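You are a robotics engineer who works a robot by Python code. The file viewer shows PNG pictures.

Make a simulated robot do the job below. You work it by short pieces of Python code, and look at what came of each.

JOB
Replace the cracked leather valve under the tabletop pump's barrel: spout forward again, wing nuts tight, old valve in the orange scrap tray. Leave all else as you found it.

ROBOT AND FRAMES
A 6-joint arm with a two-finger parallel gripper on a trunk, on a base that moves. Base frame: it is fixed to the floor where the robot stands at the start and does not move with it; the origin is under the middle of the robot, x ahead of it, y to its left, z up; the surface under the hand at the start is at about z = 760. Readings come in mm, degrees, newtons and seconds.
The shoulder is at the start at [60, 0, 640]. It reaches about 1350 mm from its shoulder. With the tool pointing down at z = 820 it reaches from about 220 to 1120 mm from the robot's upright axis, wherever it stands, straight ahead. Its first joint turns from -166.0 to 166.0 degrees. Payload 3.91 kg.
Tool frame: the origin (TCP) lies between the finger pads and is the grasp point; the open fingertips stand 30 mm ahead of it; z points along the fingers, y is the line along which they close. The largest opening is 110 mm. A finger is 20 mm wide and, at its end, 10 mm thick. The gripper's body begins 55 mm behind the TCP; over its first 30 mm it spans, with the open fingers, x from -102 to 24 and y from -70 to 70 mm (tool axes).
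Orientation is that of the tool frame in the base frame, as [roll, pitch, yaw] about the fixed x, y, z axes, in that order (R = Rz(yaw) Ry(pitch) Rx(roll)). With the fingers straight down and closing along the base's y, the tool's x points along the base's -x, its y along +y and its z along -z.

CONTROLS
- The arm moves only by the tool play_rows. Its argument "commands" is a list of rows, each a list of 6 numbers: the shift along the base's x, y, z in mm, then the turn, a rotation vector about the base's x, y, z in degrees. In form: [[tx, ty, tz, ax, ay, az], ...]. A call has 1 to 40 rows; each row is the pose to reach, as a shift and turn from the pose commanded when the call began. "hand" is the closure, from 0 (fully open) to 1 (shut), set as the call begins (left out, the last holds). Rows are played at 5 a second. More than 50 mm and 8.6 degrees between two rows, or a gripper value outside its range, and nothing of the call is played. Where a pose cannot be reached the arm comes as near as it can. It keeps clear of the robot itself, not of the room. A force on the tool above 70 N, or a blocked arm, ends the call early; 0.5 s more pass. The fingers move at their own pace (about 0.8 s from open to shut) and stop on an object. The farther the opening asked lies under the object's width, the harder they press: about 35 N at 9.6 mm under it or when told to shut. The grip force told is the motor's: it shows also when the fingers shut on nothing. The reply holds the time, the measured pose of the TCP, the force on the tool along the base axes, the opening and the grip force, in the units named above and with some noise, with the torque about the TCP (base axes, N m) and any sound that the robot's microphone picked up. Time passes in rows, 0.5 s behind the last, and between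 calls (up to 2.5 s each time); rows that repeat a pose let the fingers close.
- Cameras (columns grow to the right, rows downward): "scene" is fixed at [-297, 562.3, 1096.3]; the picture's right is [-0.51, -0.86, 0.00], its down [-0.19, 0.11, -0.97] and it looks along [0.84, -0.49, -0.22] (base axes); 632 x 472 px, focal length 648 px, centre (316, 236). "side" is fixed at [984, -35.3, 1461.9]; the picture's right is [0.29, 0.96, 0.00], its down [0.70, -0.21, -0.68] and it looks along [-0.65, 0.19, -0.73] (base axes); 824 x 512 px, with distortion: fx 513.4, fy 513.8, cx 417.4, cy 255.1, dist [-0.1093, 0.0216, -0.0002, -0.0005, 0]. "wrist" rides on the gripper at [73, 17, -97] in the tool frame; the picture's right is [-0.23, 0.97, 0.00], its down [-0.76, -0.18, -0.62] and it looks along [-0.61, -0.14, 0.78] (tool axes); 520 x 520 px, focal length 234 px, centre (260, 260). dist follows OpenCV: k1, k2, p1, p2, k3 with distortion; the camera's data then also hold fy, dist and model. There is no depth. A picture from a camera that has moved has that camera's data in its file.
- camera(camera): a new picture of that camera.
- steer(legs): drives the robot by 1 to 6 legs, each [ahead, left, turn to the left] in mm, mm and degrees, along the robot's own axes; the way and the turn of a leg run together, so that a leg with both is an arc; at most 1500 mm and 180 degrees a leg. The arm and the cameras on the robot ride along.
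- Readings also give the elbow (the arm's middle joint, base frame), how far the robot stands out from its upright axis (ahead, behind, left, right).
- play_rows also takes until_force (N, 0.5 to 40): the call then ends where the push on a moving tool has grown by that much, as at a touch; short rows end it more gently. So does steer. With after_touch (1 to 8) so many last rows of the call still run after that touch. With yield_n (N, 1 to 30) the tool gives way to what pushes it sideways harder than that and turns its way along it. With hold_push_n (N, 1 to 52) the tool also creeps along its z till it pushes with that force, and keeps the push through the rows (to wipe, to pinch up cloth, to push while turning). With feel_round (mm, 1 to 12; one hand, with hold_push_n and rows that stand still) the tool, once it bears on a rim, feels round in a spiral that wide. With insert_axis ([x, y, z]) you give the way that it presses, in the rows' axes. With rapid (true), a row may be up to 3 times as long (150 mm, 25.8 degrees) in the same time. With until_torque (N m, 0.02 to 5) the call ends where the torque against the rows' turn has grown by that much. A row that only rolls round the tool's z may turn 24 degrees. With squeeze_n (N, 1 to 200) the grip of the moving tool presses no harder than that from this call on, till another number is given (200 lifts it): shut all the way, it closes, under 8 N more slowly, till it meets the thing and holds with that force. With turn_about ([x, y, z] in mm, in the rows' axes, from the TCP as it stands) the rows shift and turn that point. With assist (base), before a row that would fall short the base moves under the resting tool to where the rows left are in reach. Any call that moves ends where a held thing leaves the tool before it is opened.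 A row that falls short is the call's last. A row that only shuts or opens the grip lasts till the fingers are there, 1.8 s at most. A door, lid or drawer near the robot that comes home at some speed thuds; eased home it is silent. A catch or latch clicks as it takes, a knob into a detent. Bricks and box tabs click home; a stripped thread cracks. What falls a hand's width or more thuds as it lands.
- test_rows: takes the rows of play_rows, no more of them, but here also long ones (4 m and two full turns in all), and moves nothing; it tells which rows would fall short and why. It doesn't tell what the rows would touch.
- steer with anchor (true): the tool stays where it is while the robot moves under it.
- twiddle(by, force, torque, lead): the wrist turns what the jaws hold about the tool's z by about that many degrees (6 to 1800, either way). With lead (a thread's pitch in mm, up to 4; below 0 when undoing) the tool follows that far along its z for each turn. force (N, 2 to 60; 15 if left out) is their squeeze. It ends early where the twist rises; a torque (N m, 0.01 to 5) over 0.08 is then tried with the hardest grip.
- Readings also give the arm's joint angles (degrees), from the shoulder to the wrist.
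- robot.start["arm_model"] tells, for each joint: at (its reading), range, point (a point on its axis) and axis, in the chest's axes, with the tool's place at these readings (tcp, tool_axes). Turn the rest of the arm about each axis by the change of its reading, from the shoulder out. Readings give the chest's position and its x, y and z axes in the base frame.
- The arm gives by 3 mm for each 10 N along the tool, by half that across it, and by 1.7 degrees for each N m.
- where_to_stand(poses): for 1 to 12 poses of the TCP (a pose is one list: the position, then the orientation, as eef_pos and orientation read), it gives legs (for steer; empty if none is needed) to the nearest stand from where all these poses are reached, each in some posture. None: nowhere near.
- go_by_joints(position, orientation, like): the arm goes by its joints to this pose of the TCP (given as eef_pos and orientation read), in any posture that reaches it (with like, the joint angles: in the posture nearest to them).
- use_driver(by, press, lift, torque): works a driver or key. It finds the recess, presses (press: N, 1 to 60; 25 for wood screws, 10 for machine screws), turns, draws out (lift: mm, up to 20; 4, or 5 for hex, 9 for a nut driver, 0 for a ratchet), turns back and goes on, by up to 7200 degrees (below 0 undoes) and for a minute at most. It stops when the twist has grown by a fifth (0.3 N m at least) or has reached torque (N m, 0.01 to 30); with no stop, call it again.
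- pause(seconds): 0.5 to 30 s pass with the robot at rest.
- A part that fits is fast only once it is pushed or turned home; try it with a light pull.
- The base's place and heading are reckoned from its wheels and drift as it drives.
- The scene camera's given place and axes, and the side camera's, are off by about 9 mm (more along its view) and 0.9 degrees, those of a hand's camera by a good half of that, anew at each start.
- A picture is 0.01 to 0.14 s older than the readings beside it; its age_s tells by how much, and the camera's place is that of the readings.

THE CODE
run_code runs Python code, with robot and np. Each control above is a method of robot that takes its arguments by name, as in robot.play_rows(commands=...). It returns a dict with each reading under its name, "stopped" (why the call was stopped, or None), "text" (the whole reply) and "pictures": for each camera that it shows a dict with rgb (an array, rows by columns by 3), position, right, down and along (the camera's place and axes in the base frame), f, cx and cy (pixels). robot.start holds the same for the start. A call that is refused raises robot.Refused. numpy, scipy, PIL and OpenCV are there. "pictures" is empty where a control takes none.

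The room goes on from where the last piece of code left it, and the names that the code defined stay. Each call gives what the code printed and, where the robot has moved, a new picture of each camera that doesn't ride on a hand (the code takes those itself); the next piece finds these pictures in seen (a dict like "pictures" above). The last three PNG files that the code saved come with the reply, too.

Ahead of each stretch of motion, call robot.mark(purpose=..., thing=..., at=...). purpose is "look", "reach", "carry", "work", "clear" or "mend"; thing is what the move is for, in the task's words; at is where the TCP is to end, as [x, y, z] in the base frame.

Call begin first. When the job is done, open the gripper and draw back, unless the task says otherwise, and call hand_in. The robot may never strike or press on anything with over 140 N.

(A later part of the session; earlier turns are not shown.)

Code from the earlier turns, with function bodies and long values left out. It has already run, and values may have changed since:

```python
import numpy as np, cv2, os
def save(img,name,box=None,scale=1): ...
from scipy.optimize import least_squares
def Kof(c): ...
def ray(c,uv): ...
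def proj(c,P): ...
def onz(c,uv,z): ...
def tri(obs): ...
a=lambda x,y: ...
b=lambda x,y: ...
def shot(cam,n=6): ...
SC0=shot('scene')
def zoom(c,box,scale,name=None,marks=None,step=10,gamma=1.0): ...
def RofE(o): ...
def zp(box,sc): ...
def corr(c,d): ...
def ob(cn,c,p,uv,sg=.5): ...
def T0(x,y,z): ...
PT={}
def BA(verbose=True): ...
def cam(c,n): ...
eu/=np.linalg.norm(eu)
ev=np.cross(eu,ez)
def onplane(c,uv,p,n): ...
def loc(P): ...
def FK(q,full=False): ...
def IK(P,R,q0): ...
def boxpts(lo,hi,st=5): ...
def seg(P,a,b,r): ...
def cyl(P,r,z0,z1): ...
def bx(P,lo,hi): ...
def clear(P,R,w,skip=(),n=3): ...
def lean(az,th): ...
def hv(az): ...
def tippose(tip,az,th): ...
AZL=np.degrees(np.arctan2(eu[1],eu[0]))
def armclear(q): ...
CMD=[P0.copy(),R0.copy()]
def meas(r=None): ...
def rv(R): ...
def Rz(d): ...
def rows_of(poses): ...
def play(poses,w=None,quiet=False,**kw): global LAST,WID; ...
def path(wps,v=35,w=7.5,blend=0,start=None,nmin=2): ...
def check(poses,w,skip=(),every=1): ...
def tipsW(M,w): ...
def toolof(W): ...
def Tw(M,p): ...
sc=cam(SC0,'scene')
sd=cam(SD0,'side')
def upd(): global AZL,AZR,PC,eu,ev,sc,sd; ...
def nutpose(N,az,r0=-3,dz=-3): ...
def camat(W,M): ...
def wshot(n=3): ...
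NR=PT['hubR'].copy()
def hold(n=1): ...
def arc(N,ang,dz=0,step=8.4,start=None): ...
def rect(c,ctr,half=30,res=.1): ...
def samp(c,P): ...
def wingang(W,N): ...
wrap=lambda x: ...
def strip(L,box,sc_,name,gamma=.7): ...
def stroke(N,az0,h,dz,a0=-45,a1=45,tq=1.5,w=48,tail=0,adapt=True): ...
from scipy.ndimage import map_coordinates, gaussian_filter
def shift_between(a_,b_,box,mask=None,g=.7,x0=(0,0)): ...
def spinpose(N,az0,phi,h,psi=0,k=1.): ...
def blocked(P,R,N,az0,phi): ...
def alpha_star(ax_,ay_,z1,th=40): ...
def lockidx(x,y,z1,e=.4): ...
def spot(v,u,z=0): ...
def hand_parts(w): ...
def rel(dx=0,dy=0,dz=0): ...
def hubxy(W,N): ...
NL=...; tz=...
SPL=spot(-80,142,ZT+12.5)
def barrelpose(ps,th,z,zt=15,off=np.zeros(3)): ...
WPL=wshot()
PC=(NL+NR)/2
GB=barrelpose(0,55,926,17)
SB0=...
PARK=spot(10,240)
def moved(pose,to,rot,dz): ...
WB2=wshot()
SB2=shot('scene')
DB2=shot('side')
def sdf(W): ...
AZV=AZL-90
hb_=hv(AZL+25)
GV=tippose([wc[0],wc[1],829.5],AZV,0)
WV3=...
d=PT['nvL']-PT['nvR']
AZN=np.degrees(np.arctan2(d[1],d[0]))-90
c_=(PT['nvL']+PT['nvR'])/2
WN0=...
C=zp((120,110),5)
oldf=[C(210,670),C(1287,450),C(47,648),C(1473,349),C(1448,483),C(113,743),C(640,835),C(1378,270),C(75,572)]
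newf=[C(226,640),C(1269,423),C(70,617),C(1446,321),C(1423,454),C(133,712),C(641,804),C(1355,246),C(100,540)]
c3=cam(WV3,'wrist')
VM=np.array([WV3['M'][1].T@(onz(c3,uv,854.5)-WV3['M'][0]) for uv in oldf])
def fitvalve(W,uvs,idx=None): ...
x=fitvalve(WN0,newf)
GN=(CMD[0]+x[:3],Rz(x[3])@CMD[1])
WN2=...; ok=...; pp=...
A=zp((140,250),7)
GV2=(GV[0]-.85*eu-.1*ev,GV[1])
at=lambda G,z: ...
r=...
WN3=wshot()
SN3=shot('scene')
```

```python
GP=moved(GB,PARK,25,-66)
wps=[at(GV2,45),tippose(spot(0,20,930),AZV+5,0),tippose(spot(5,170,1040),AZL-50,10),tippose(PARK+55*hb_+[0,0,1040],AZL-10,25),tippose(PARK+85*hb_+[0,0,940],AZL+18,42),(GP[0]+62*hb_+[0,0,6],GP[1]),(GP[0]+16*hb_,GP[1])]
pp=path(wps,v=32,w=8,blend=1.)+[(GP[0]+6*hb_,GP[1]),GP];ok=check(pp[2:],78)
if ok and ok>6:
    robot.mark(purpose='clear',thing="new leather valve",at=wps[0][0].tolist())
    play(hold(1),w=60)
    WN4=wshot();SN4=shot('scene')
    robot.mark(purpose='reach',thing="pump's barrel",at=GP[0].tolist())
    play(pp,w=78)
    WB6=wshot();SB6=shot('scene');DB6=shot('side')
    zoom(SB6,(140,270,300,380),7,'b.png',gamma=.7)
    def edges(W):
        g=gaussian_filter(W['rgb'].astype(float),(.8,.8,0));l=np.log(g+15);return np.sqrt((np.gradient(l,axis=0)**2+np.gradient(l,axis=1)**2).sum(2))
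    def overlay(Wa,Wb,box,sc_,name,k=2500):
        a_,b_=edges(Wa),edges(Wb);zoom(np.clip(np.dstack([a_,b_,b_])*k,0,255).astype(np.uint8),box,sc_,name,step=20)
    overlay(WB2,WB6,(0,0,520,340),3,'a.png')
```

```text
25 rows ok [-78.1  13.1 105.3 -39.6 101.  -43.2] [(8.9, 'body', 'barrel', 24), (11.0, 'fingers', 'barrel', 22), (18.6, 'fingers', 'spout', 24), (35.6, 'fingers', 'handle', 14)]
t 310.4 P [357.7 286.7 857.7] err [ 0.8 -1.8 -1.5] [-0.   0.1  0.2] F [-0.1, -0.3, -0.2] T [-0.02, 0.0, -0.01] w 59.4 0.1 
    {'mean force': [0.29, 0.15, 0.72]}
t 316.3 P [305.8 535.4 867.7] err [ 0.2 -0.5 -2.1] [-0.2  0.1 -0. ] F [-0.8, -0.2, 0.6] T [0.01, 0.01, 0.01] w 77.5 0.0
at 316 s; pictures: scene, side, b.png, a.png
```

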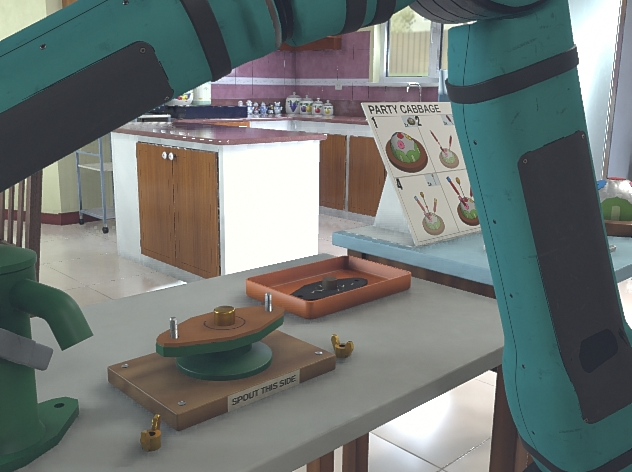

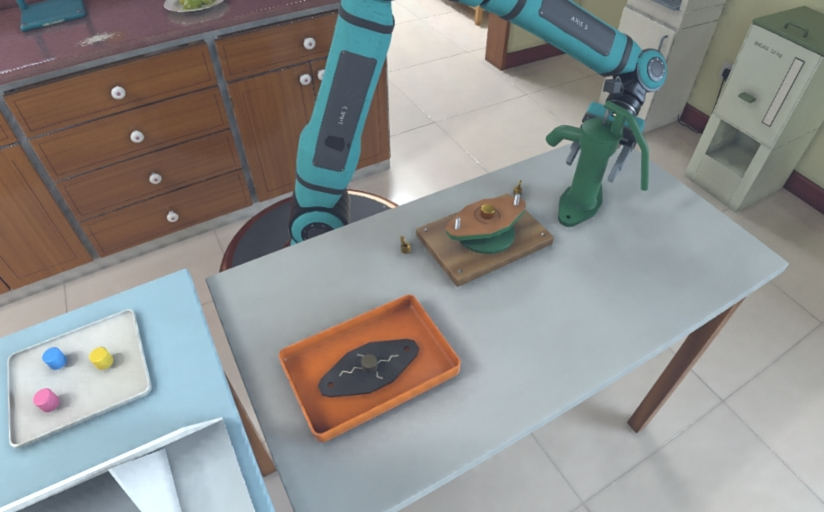

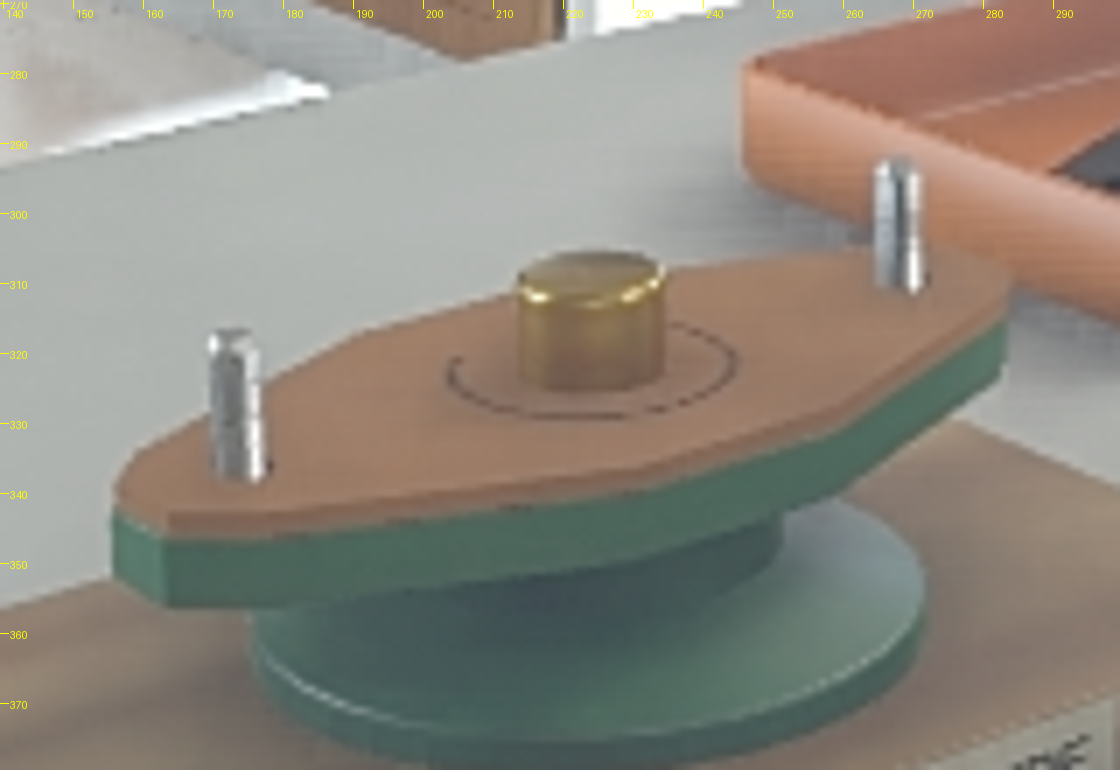

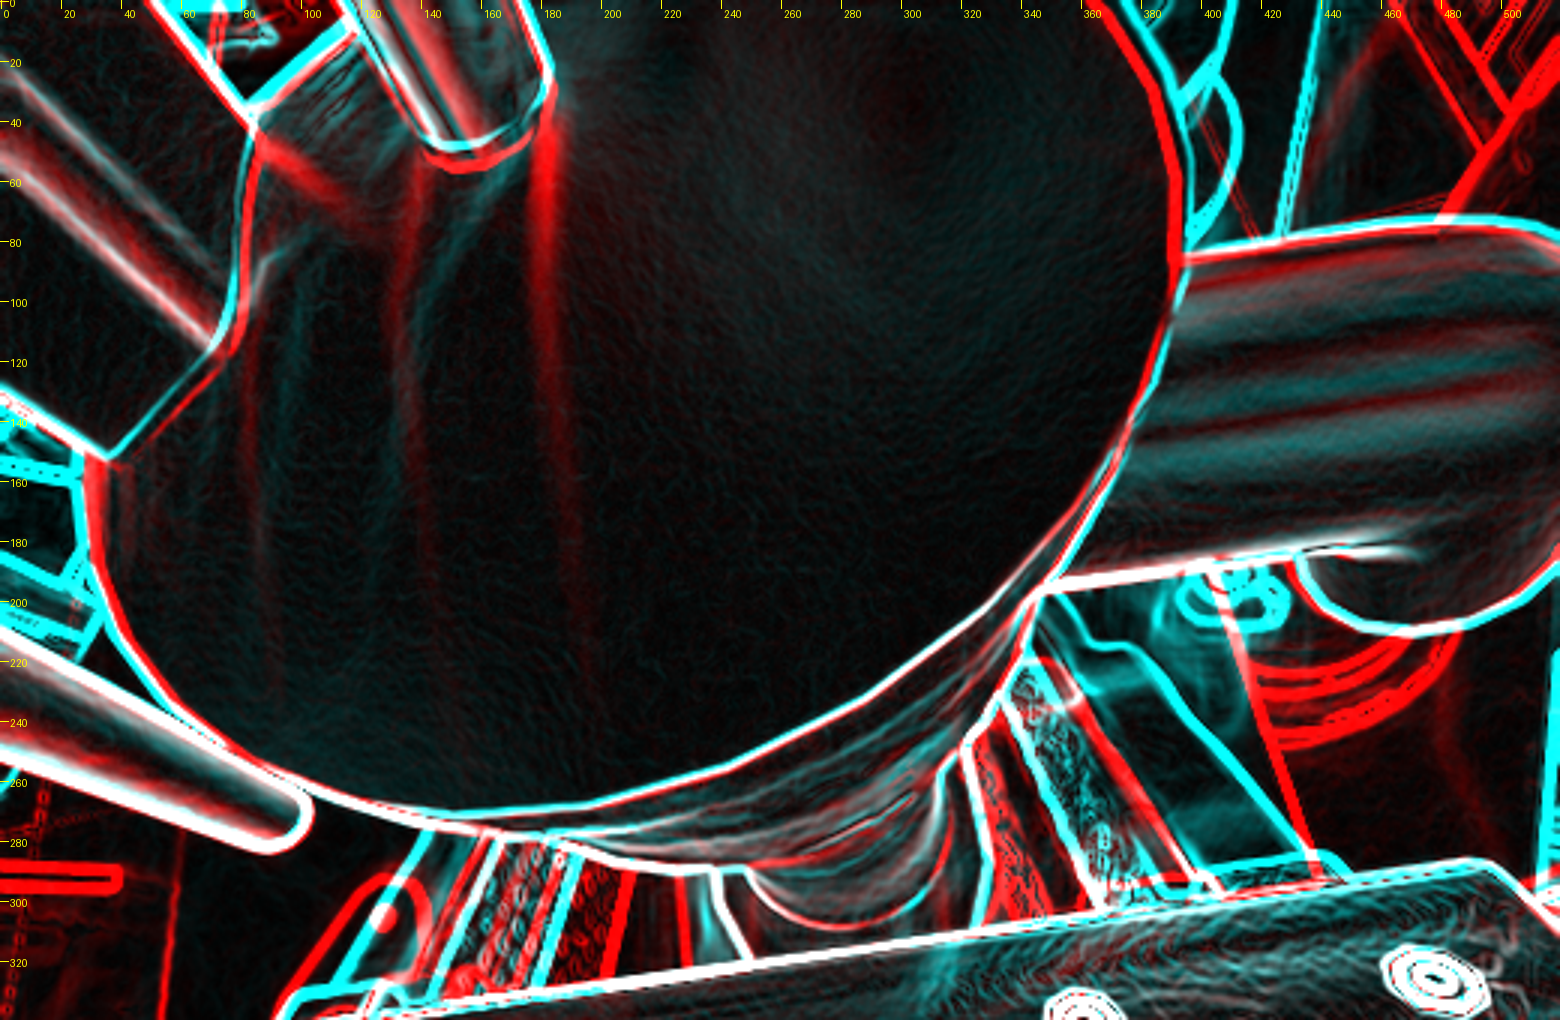

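```python
r=play(hold(2),w=0)
if 54<r['grip_width']<58:
    robot.mark(purpose='carry',thing="pump's barrel",at=GB[0].tolist())
    pp=[moved(GB,PARK,25,z) for z in(-63,-57)]
    pp+=path([moved(GB,spot(10,235),25,10),moved(GB,spot(0,170),19,42),moved(GB,PC,0,42),moved(GB,PC,0,33)],v=20,w=5,blend=.8,start=pp[-1])+[moved(GB,PC,0,29),moved(GB,PC,0,26.5)]
    t=robot.test_rows(commands=rows_of(pp))['text'];print(t)
    if 'every row' in t:
        play(pp)
        WB7=wshot();SB7=shot('scene');DB7=shot('side')
        overlay(WB2,WB7,(0,0,520,340),2,'a.png')
        zoom(SB7,(140,250,300,380),7,'b.png',gamma=.7,marks=proj(sc,[NL+[0,0,z] for z in(11,13,15)]+[NR+[0,0,z] for z in(11,13,15)]))
        zoom(DB7,(435,165,545,255),10,'c.png',gamma=.7,marks=proj(sd,[NL+[0,0,z] for z in(11,13,15)]+[NR+[0,0,z] for z in(11,13,15)]))
```

```text
t 317.1 P [305.9 535.1 868.1] err [ 0.3 -0.8 -1.7] [-0.2  0.1 -0.1] F [-1.3, -1.0, 2.3] T [-0.05, 0.15, -0.01] w 55.9 34.9 
    {'mean force': [0.03, -0.89, 0.49]}
every row is in reach
t 322.2 P [354.5 302.3 960.6] err [-0.3 -0.  -1.7] [ 0.1  0.  -0. ] F [0.1, -0.6, -16.7] T [0.24, 0.01, -0.03] w 55.9 35.2
at 322 s; pictures: scene, side, a.png, b.png, c.png
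```

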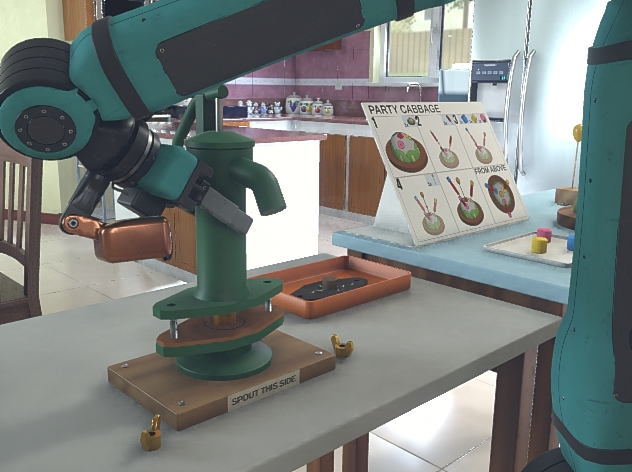

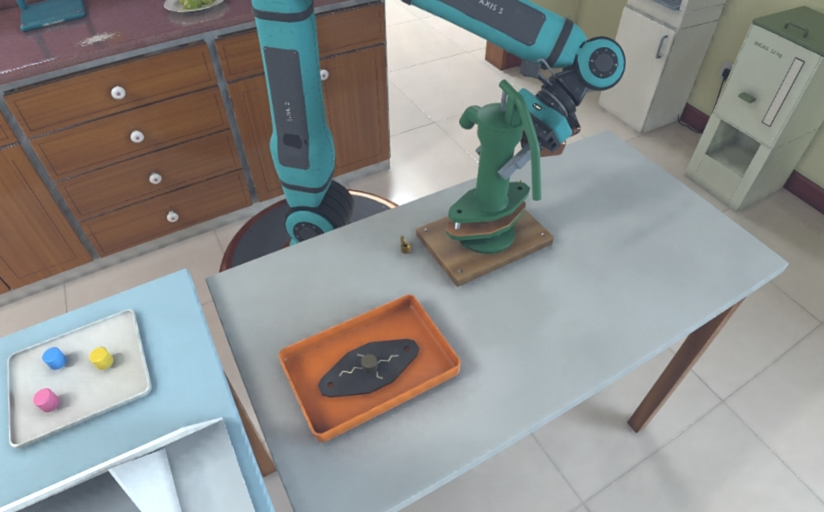

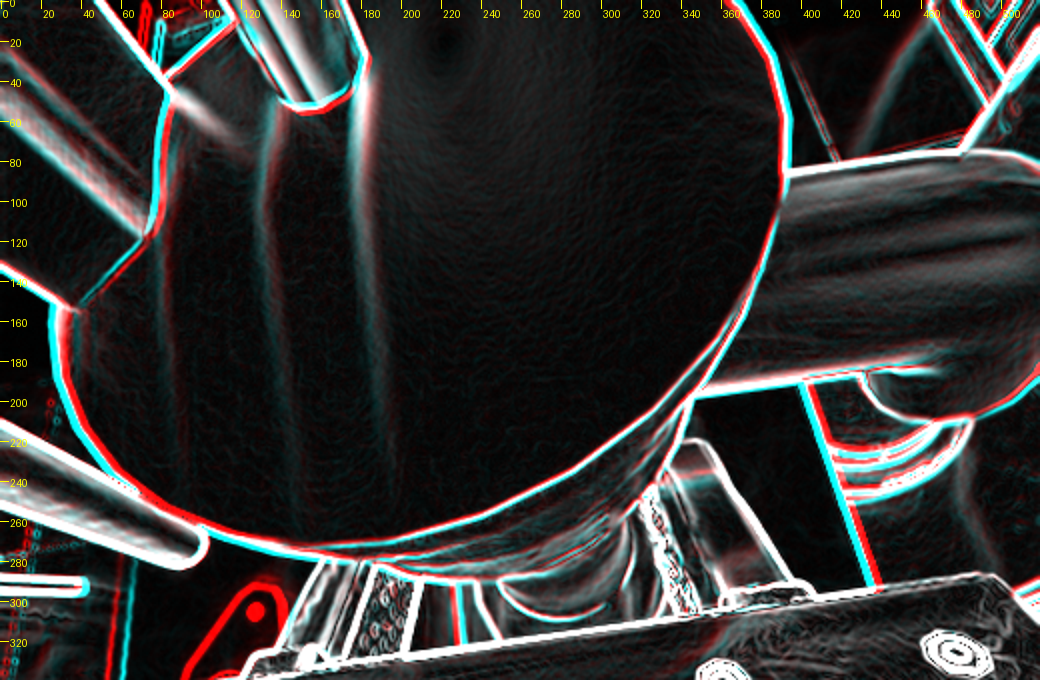

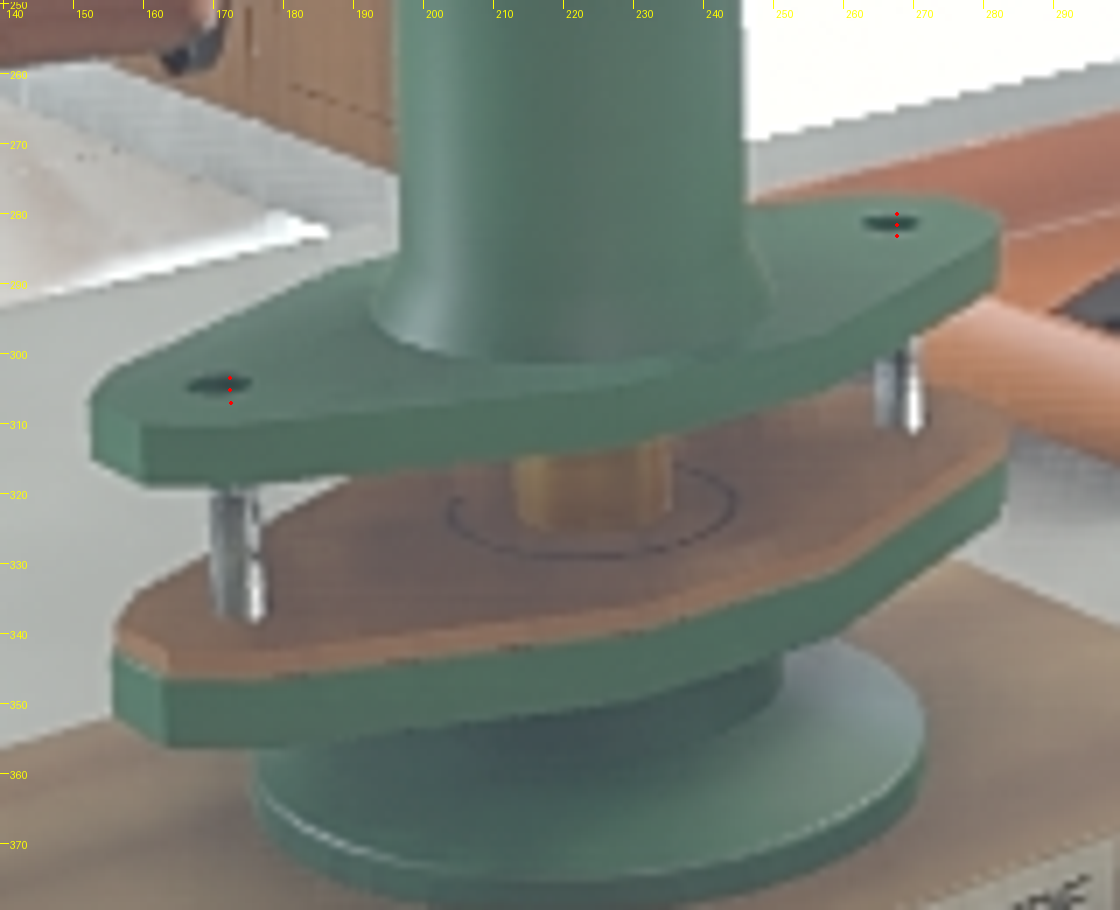

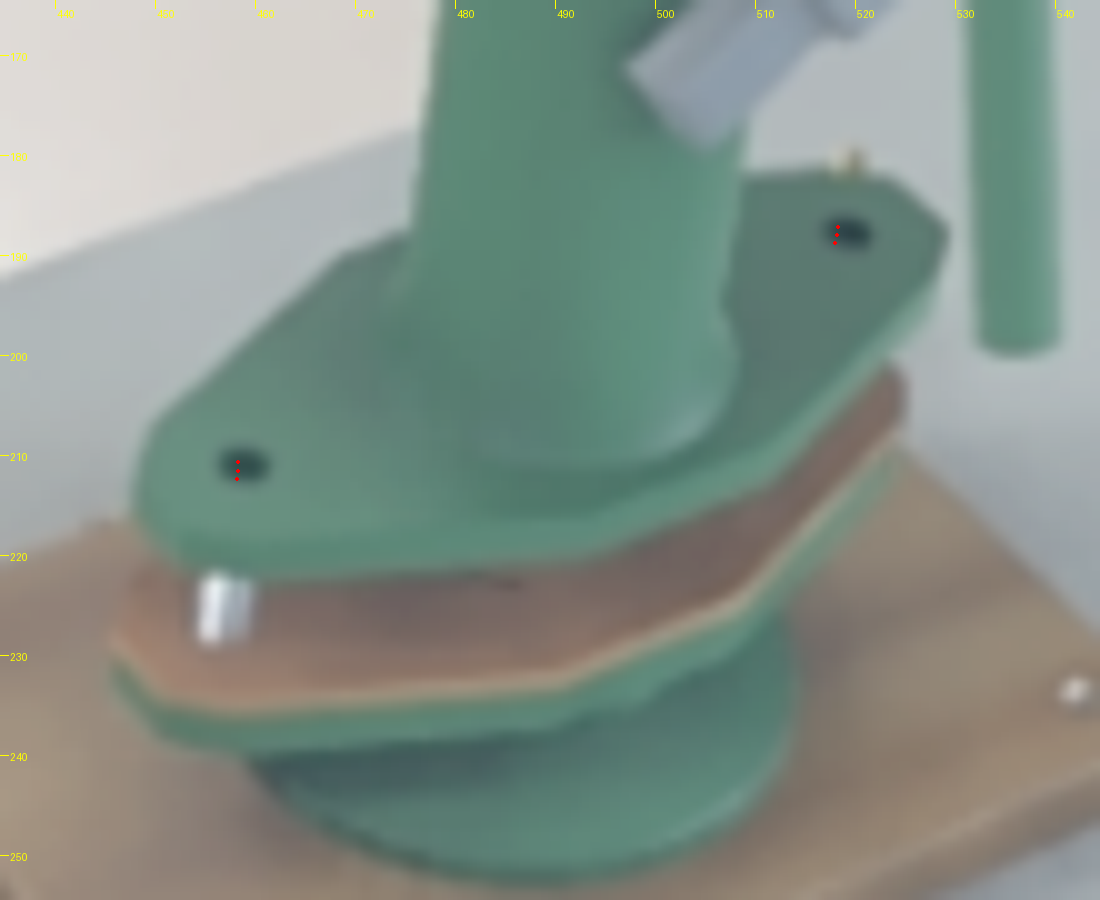

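```python
def blob(c,uv,rx,ry):
    u,v=int(round(uv[0])),int(round(uv[1]));g=c['rgb'][v-ry:v+ry+1,u-rx:u+rx+1,1].astype(float)
    w=np.clip(np.median(g)-g-6,0,None);Y,X=np.mgrid[v-ry:v+ry+1,u-rx:u+rx+1];return np.array([(w*X).sum(),(w*Y).sum()])/w.sum()
A=zp((140,250),7);B=zp((435,165),10)
off={}
with np.printoptions(precision=2):
  for n,u,v,N in[('L',A(219,385),B(847,233),NL),('R',A(890,223),B(244,466),NR)]:
    u=blob(SB7,u,7,3);v=blob(DB7,v,4,3);P,e=tri([(sc,u),(sd,v)]);off[n]=P-N;print(n,u,v,P,e,(P-N)@ev,(P-N)@eu)
  for n,N in(('L',NL),('R',NR)):
    u=blob(SB2,proj(sc,N+[0,0,2])[0],7,3);v=blob(DB2,proj(sd,N+[0,0,2])[0],4,3);P,e=tri([(sc,u),(sd,v)]);print('on studs',n,P,e,(P-N)@ev,(P-N)@eu)
zoom(DB6,(445,185,530,235),14,'c.png',marks=proj(sd,[N-[0,0,z] for N in(NL,NR) for z in(.5,12,24)]))
```

```text
L [170.97 304.48] [519.31 187.8 ] [343.9  354.22 864.44] [0.27 0.27] 1.259420528157681 1.2106513748722347
R [266.79 281.47] [458.95 211.02] [372.5  226.16 864.03] [0.02 0.02] -0.12821090133045104 1.4603226463909107
on studs L [343.21 353.93 854.57] [0.18 0.18] 0.5193242294214125 1.0779366636306151
on studs R [371.9  226.01 853.81] [0.21 0.21] -0.7474124162884769 1.4485887917974896
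at 322 s; pictures: c.png
```

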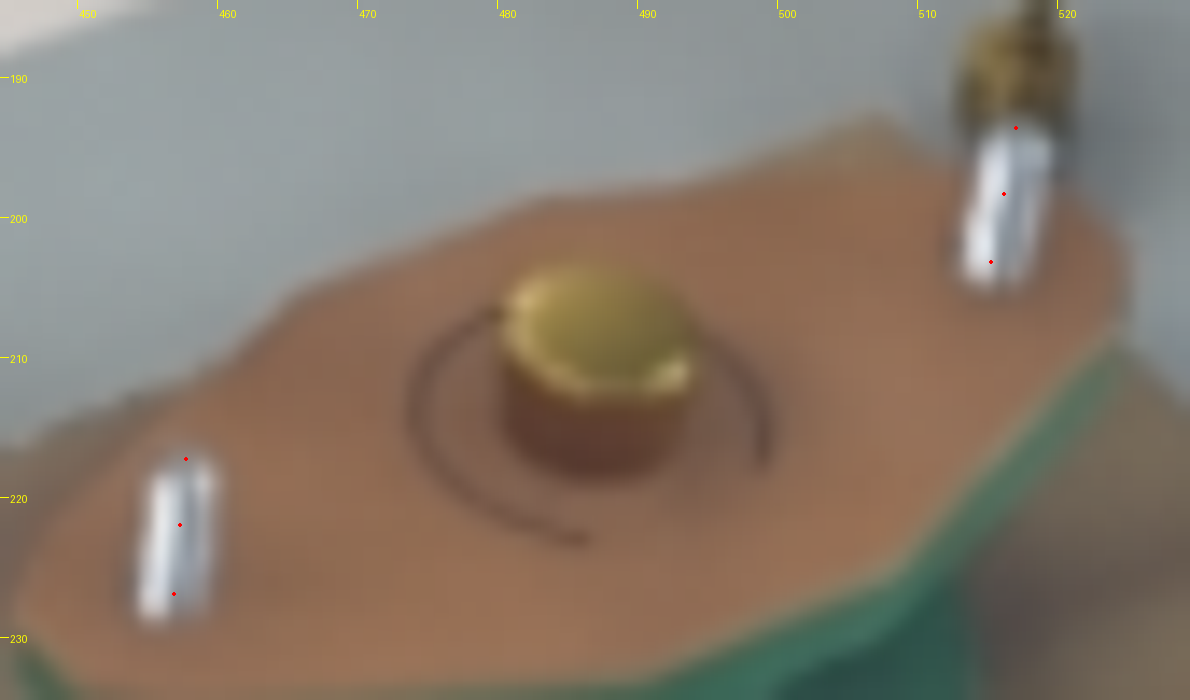

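```python
GB2=moved(GB,PC-.6*ev-.8*eu,.2,0)
r=play([at(GB2,z) for z in(25.5,23.5,21.5,19)])
if r['contact_force'][2]<-12:
    r=play([at(GB2,z) for z in(15,10,5,1.5,-1,-3)])
WB8=wshot();SB8=shot('scene');DB8=shot('side')
zoom(SB8,(140,250,300,380),7,'b.png',gamma=.7)
overlay(SB0,SB8,(140,100,300,380),4,'a.png',k=1200)
```

```text
t 323.3 P [353.9 301.3 952.4] err [-0.5 -0.1 -2.4] [-0.   0.1 -0.3] F [0.0, 1.4, -16.7] T [0.21, 0.01, -0.04] w 55.9 34.6 
t 324.7 P [352.4 301.9 933.4] err [-2.   0.5  0.6] [-0.1  0.1 -0.2] F [-2.0, 0.7, -8.3] T [-0.11, 0.01, -0.12] w 55.9 34.8
at 325 s; pictures: scene, side, b.png, a.png
```

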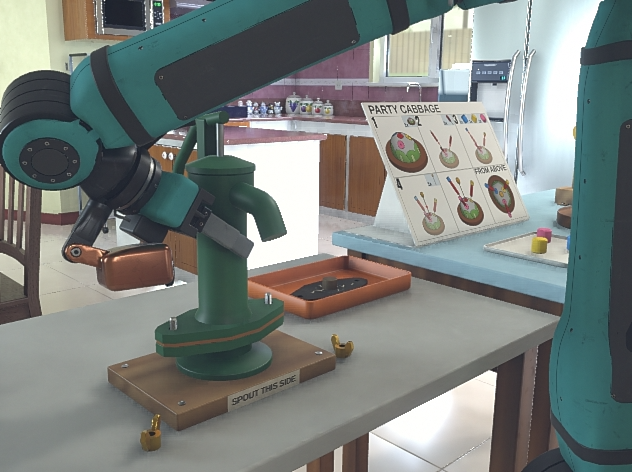

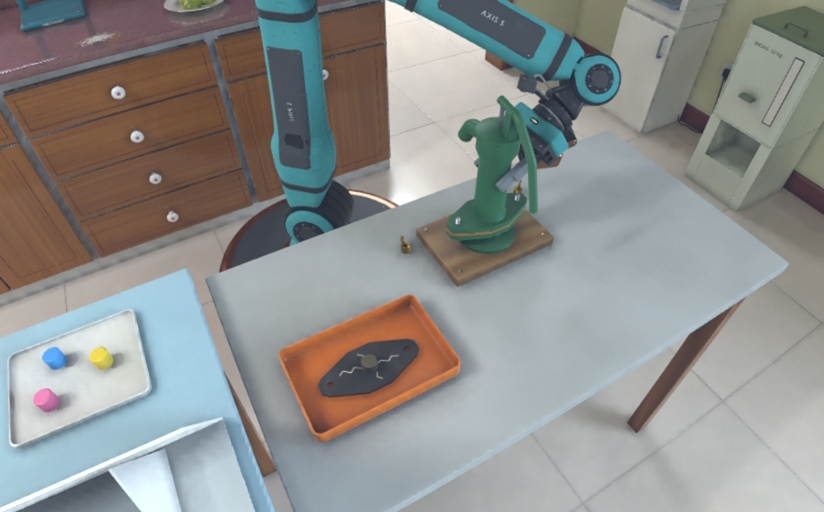

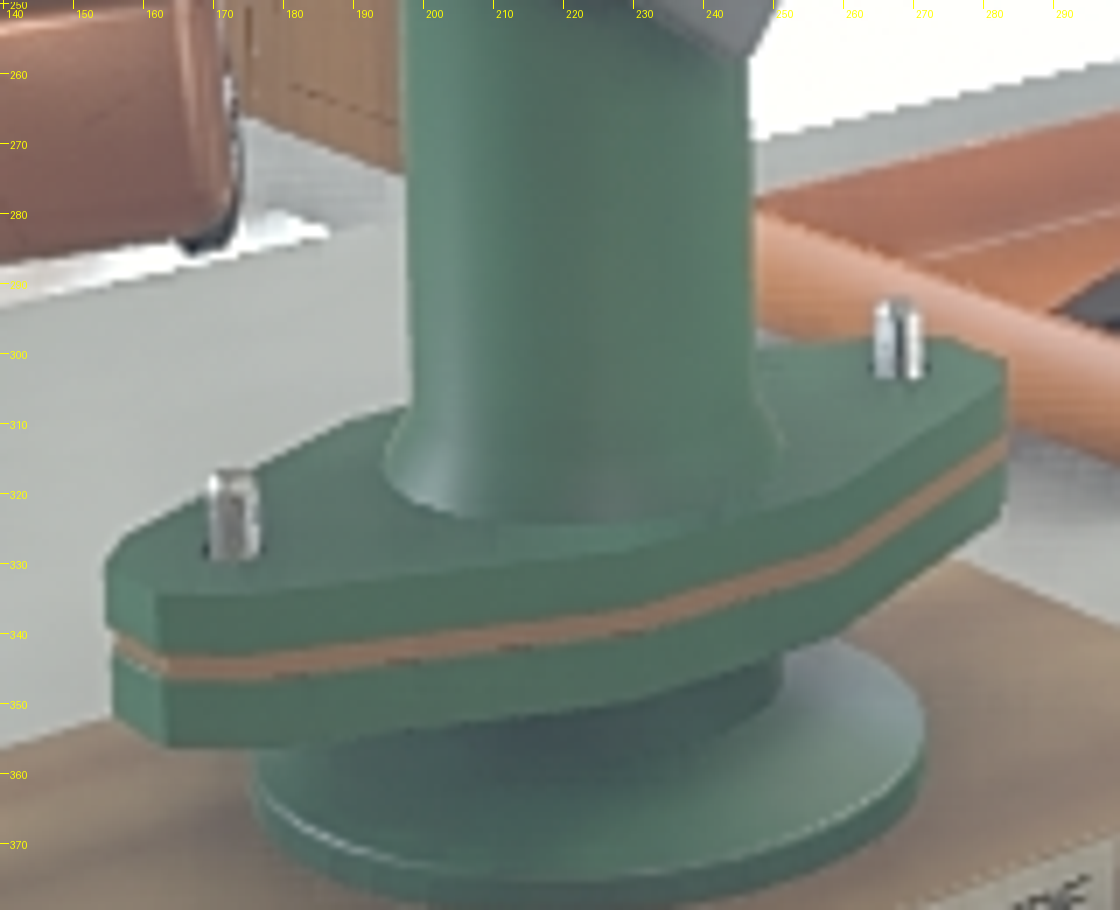

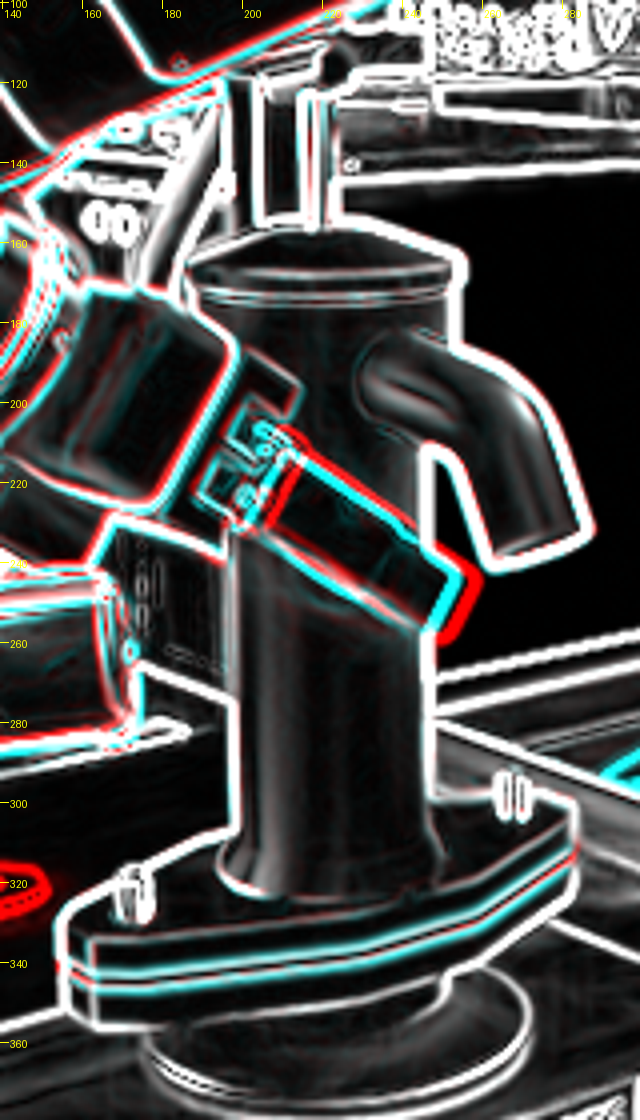

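```python
BPOS=[PC,0]
hb=hubxy(WPL,SPL);wa=wrap(wingang(WPL,hb[0])[0]-AZL);print(hb,SPL,wa)
G=nutpose(hb[0],AZL+wa,-3,-4)
wps=[(CMD[0]+60*eu-[0,0,8],CMD[1]),(CMD[0]+95*eu-10*ev-[0,0,25],lean(AZL+6,52)),(G[0]+[0,0,42]+5*hv(AZL+40),G[1]),at(G,12)]
pp=path(wps,v=22,w=8,blend=.9)+[at(G,4),G];ok=check(pp[2:],78,skip=[('fingers','table')])
if ok and ok>3 and abs(wa-40)<6:
    robot.mark(purpose='clear',thing="pump's barrel",at=wps[0][0].tolist())
    play(hold(1),w=76)
    robot.mark(purpose='reach',thing="left wing nut",at=G[0].tolist())
    play(pp)
    WL=wshot();hb2=hubxy(WL,hb[0]);print(hb2)
    zoom(WL,(160,130,380,330),4,'b.png',marks=proj(cam(WL,'wrist'),[hb[0],hb2[0]]),gamma=.8)
```

```text
(array([248.3, 408.8, 774.1]), np.float64(8.74), np.float64(53.0)) [248.3 409.1 774.1] 39.29477029346941
13 rows ok [-82.   -1.2 127.2 -34.6  78.9 -45.7] [(16.1, 'copper', 'table', 12), (22.6, 'fingers', 'barrel', 0), (29.5, 'fingers', 'board', 11), (38.1, 'fingers', 'flange', 4)]
t 325.7 P [352.8 301.7 933.6] err [-1.6  0.3  0.8] [-0.1  0.1 -0.2] F [-0.5, -0.4, -0.1] T [-0.01, -0.05, 0.0] w 76.0 0.1 
    {'mean force': [-0.2, -0.56, -4.33]}
t 329.2 P [234.5 418.2 791.1] err [-0.9 -0.6 -2. ] [-0.3  0.1 -0.2] F [0.3, -0.8, 0.1] T [0.0, -0.01, 0.01] w 76.0 0.1 
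(array([249. , 408.5, 774.1]), np.float64(8.77), np.float64(52.2))
at 329 s; pictures: scene, side, b.png
```

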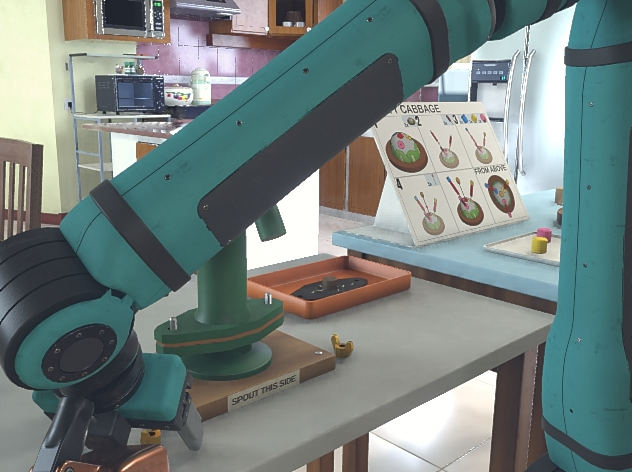

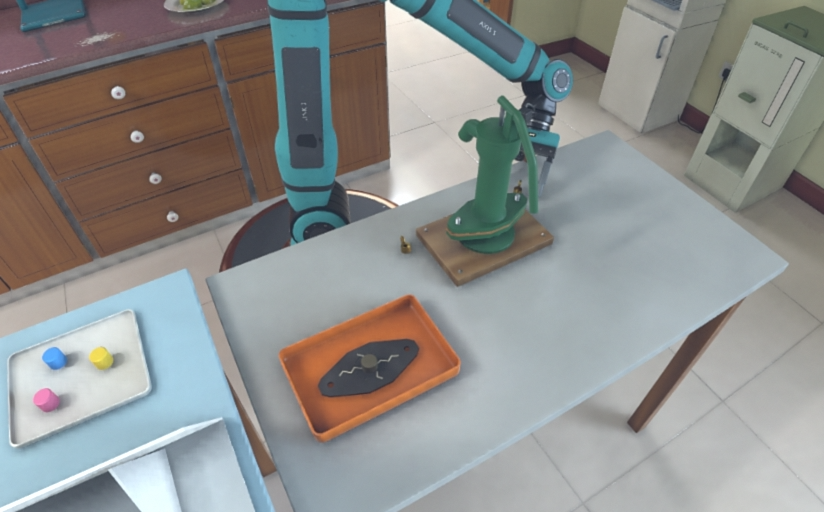

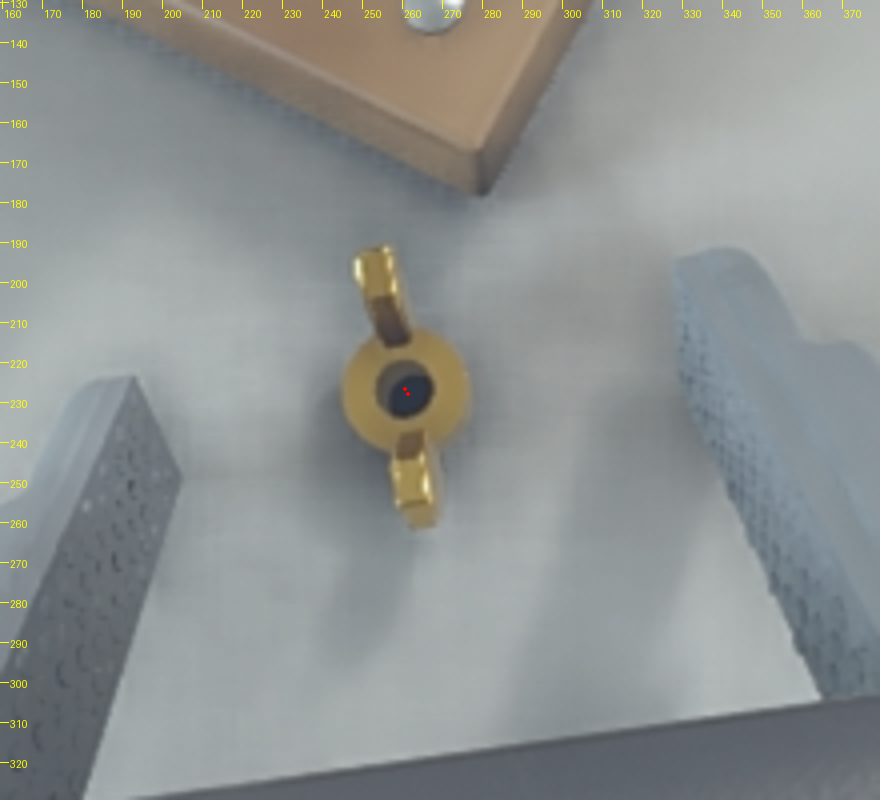

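```python
r=play(hold(2),w=0)
WL=wshot();hb3=hubxy(WL,hb[0]);dl=CMD[1].T@(hb3[0]-hb[0]);print(hb3,dl)
if 15<r['grip_width']<19:
    G=nutpose(NL,AZL+45,-3,-4);G=(G[0]-G[1]@dl,G[1])
    robot.mark(purpose='carry',thing="left wing nut",at=at(G,5).__getitem__(0).tolist())
    pp=[rel(dz=3)]
    pp+=path([rel(dz=108),at(G,36),at(G,22)],v=22,blend=.8,start=pp[-1])+[at(G,18),at(G,16)]
    ok=check(pp,17,skip=[('fingers','table')])
    if ok and ok>8:
        play(pp)
        WL=wshot();DL=shot('side');hb4=hubxy(WL,NL+[0,0,16]);print(hb4,NL)
        zoom(WL,(225,185,300,270),12,'b.png',marks=proj(cam(WL,'wrist'),[hb4[0],hb4[0]-[0,0,13],hb4[0]-[0,0,16.5]]),gamma=.6)
        zoom(DL,(495,165,545,215),16,'c.png',gamma=.7)
```

```text
t 330.1 P [236.3 418.6 791.3] err [ 0.9 -0.2 -1.8] [-0.2  0.3 -0.1] F [0.2, -0.9, -0.2] T [-0.01, -0.01, 0.01] w 16.7 35.2 
    {'mean force': [0.12, 0.22, 0.13]}
(array([248.9, 408.8, 774.1]), np.float64(8.58), np.float64(40.0)) [ 0.4 -0.3  0.3]
15 rows ok [-70.1  -9.9 125.  -39.9  78.4 -64.7] [(17.7, 'fingers', 'barrel', 12), (18.6, 'fingers', 'flange', 14), (19.1, 'copper', 'table', 0), (19.1, 'fingers', 'board', 0)]
t 333.5 P [328.6 362.  883.6] err [ 0.   0.6 -2. ] [-0.2  0.  -0.1] F [0.3, 0.1, -0.1] T [0.01, 0.0, 0.0] w 16.7 34.7 
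(array([342.8, 352.8, 866.6]), np.float64(8.77), np.float64(37.9)) [342.9 352.8 850.6]
at 333 s; pictures: scene, side, b.png, c.png
```

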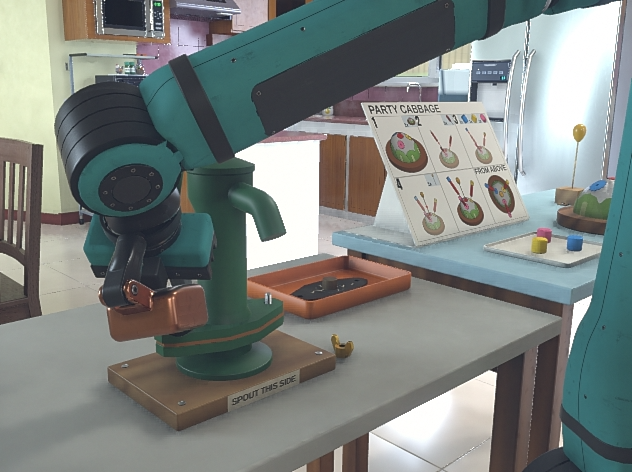

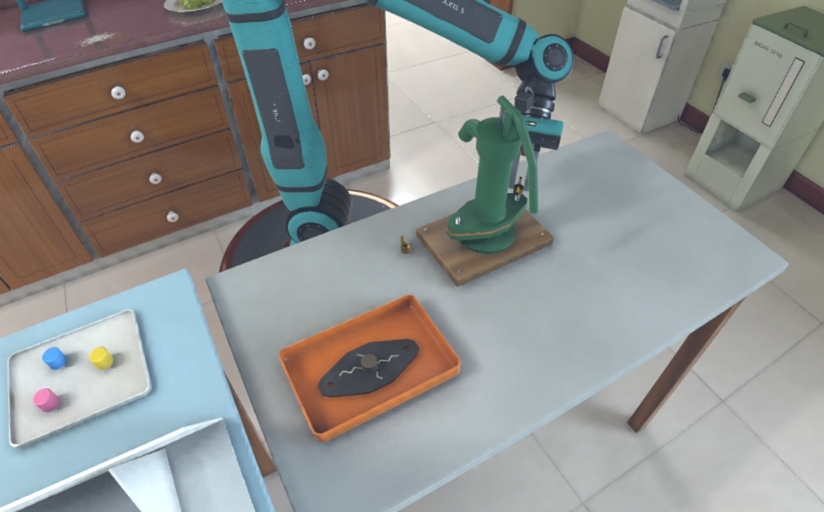

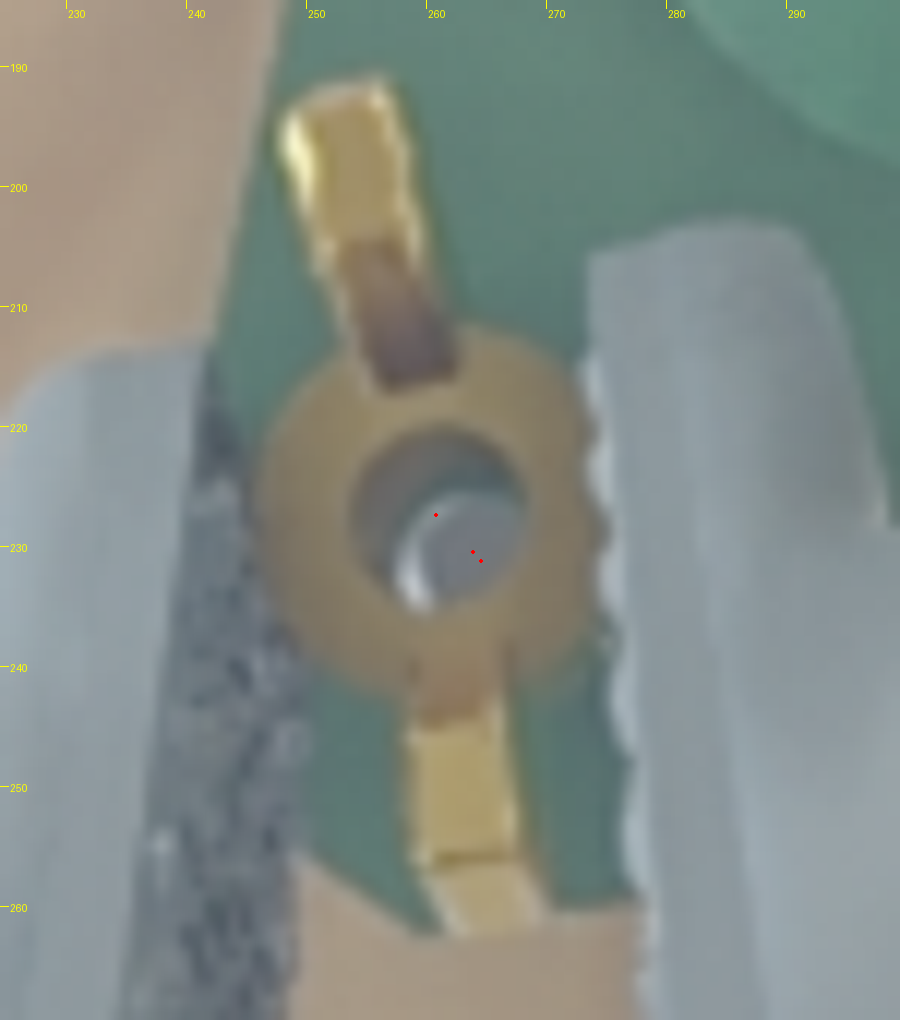

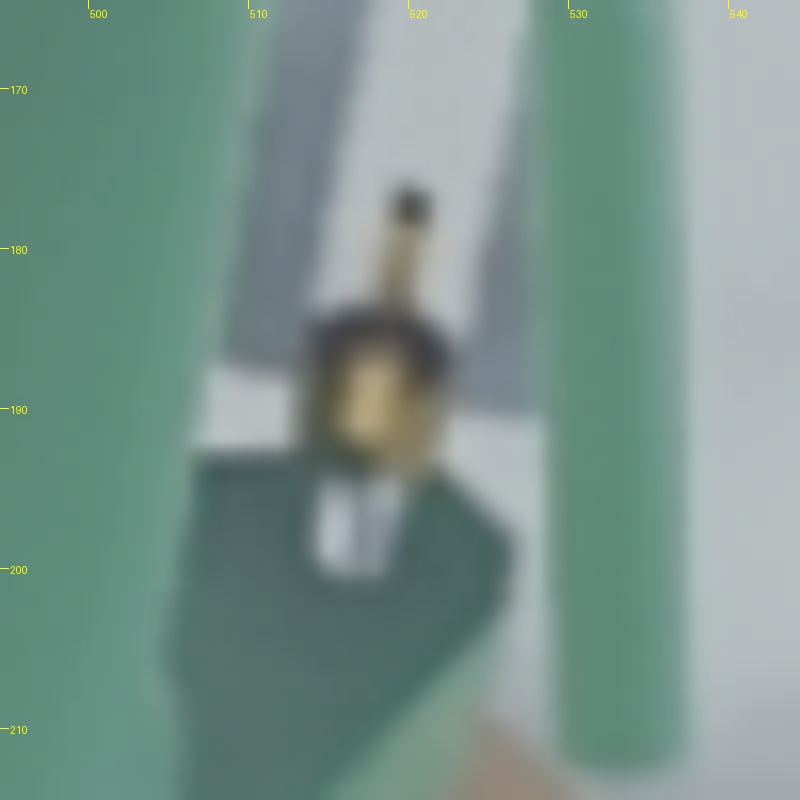

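```python
r=play([at(G,z) for z in(14.5,12.5,10.5)])
if r['contact_force'][2]<3:
    r=play([at(G,z) for z in(8,5.5,4)])
WL=wshot();DL=shot('side');print(hubxy(WL,NL+[0,0,5]))
zoom(WL,(225,185,300,270),10,'b.png',marks=proj(cam(WL,'wrist'),[NL+[0,0,5]]),gamma=.6)
```

```text
t 334.4 P [328.1 361.7 877.6] err [-0.5  0.3 -2.5] [-0.2  0.  -0.2] F [-0.5, -0.1, 0.1] T [-0.03, -0.02, 0.0] w 16.7 34.9 
t 335.3 P [329.5 361.4 871.7] err [ 0.9 -0.  -1.9] [-0.1 -0.1  0.1] F [4.5, 1.0, 0.2] T [0.04, -0.1, 0.06] w 16.7 34.7 
(array([342.8, 352.6, 855.6]), np.float64(8.61), np.float64(44.1))
at 335 s; pictures: scene, side, b.png
```

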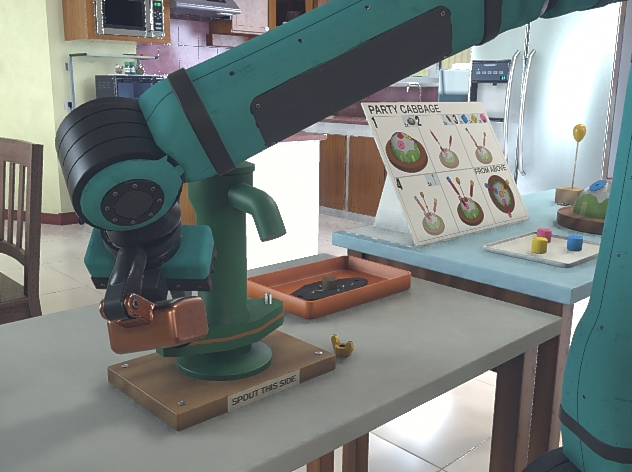

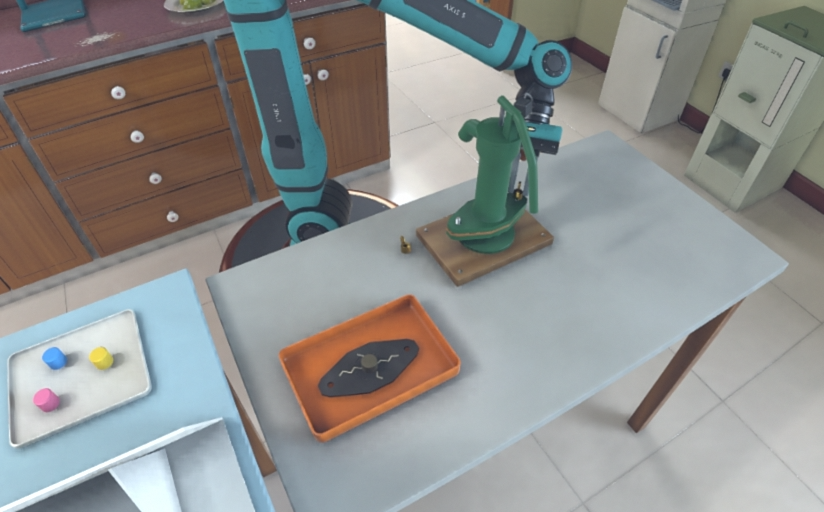

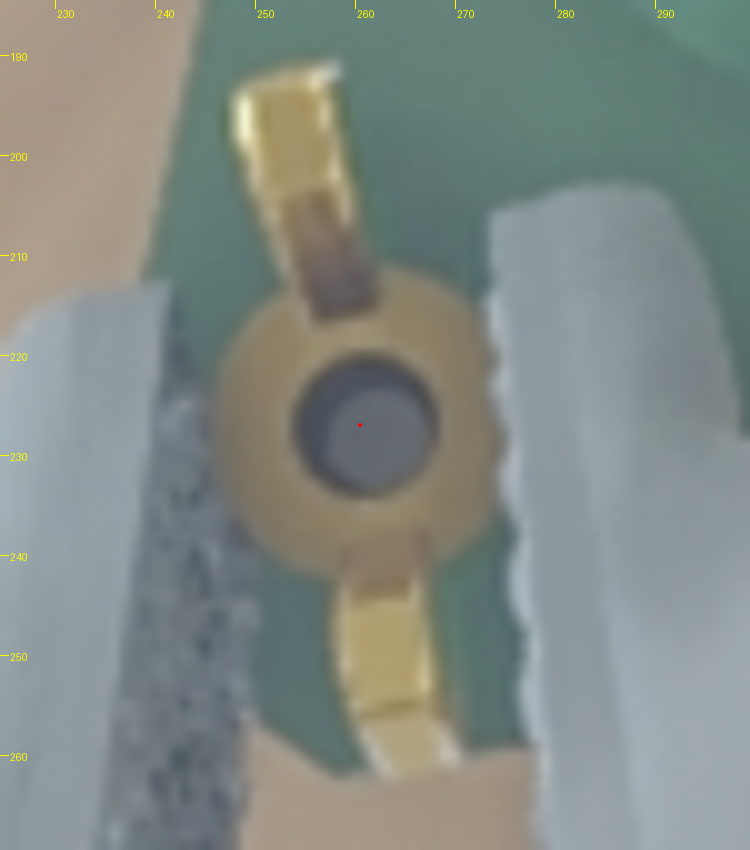

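```python
robot.mark(purpose='work',thing="left wing nut",at=nutpose(NL,AZL-45,-3,-4)[0].tolist())
st=(CMD[0]+[.3,.05,-.9],CMD[1])
r=play([st]+arc(NL,-90,-.2,start=st),until_torque=.35);print('Tz',tz(r,NL))
WL=wshot();S1=shot('scene');print(hubxy(WL,NL+[0,0,4.7]),wrap(wingang(WL,NL+[0,0,4.7])[0]-AZL))
if not r['stopped']:
    r=play([rel(dz=1.5),rel(dz=2.8)])
    S2=shot('scene')
    strip([SC0,S1,S2],(148,290,198,340),10,'a.png')
zoom(WL,(225,185,300,270),10,'b.png',marks=proj(cam(WL,'wrist'),[NL+[0,0,4.7]]),gamma=.6)
```

```text
t 338.3 P [352.1 368.  871.6] err [ 0.4  1.2 -0.9] [-0.   0.1  0.1] F [1.5, 0.9, 4.3] T [0.04, 0.15, 0.01] w 16.7 34.9 
Tz -0.0032180936893834184
(array([342.9, 352.8, 855.3]), np.float64(8.51), np.float64(19.2)) -44.59762944791461
t 339.0 P [352.1 367.9 871.6] err [ 0.4  1.1 -3.7] [0.  0.1 0. ] F [-1.1, 1.3, -5.2] T [0.09, 0.06, -0.01] w 16.7 35.1
at 339 s; pictures: scene, side, a.png, b.png
```

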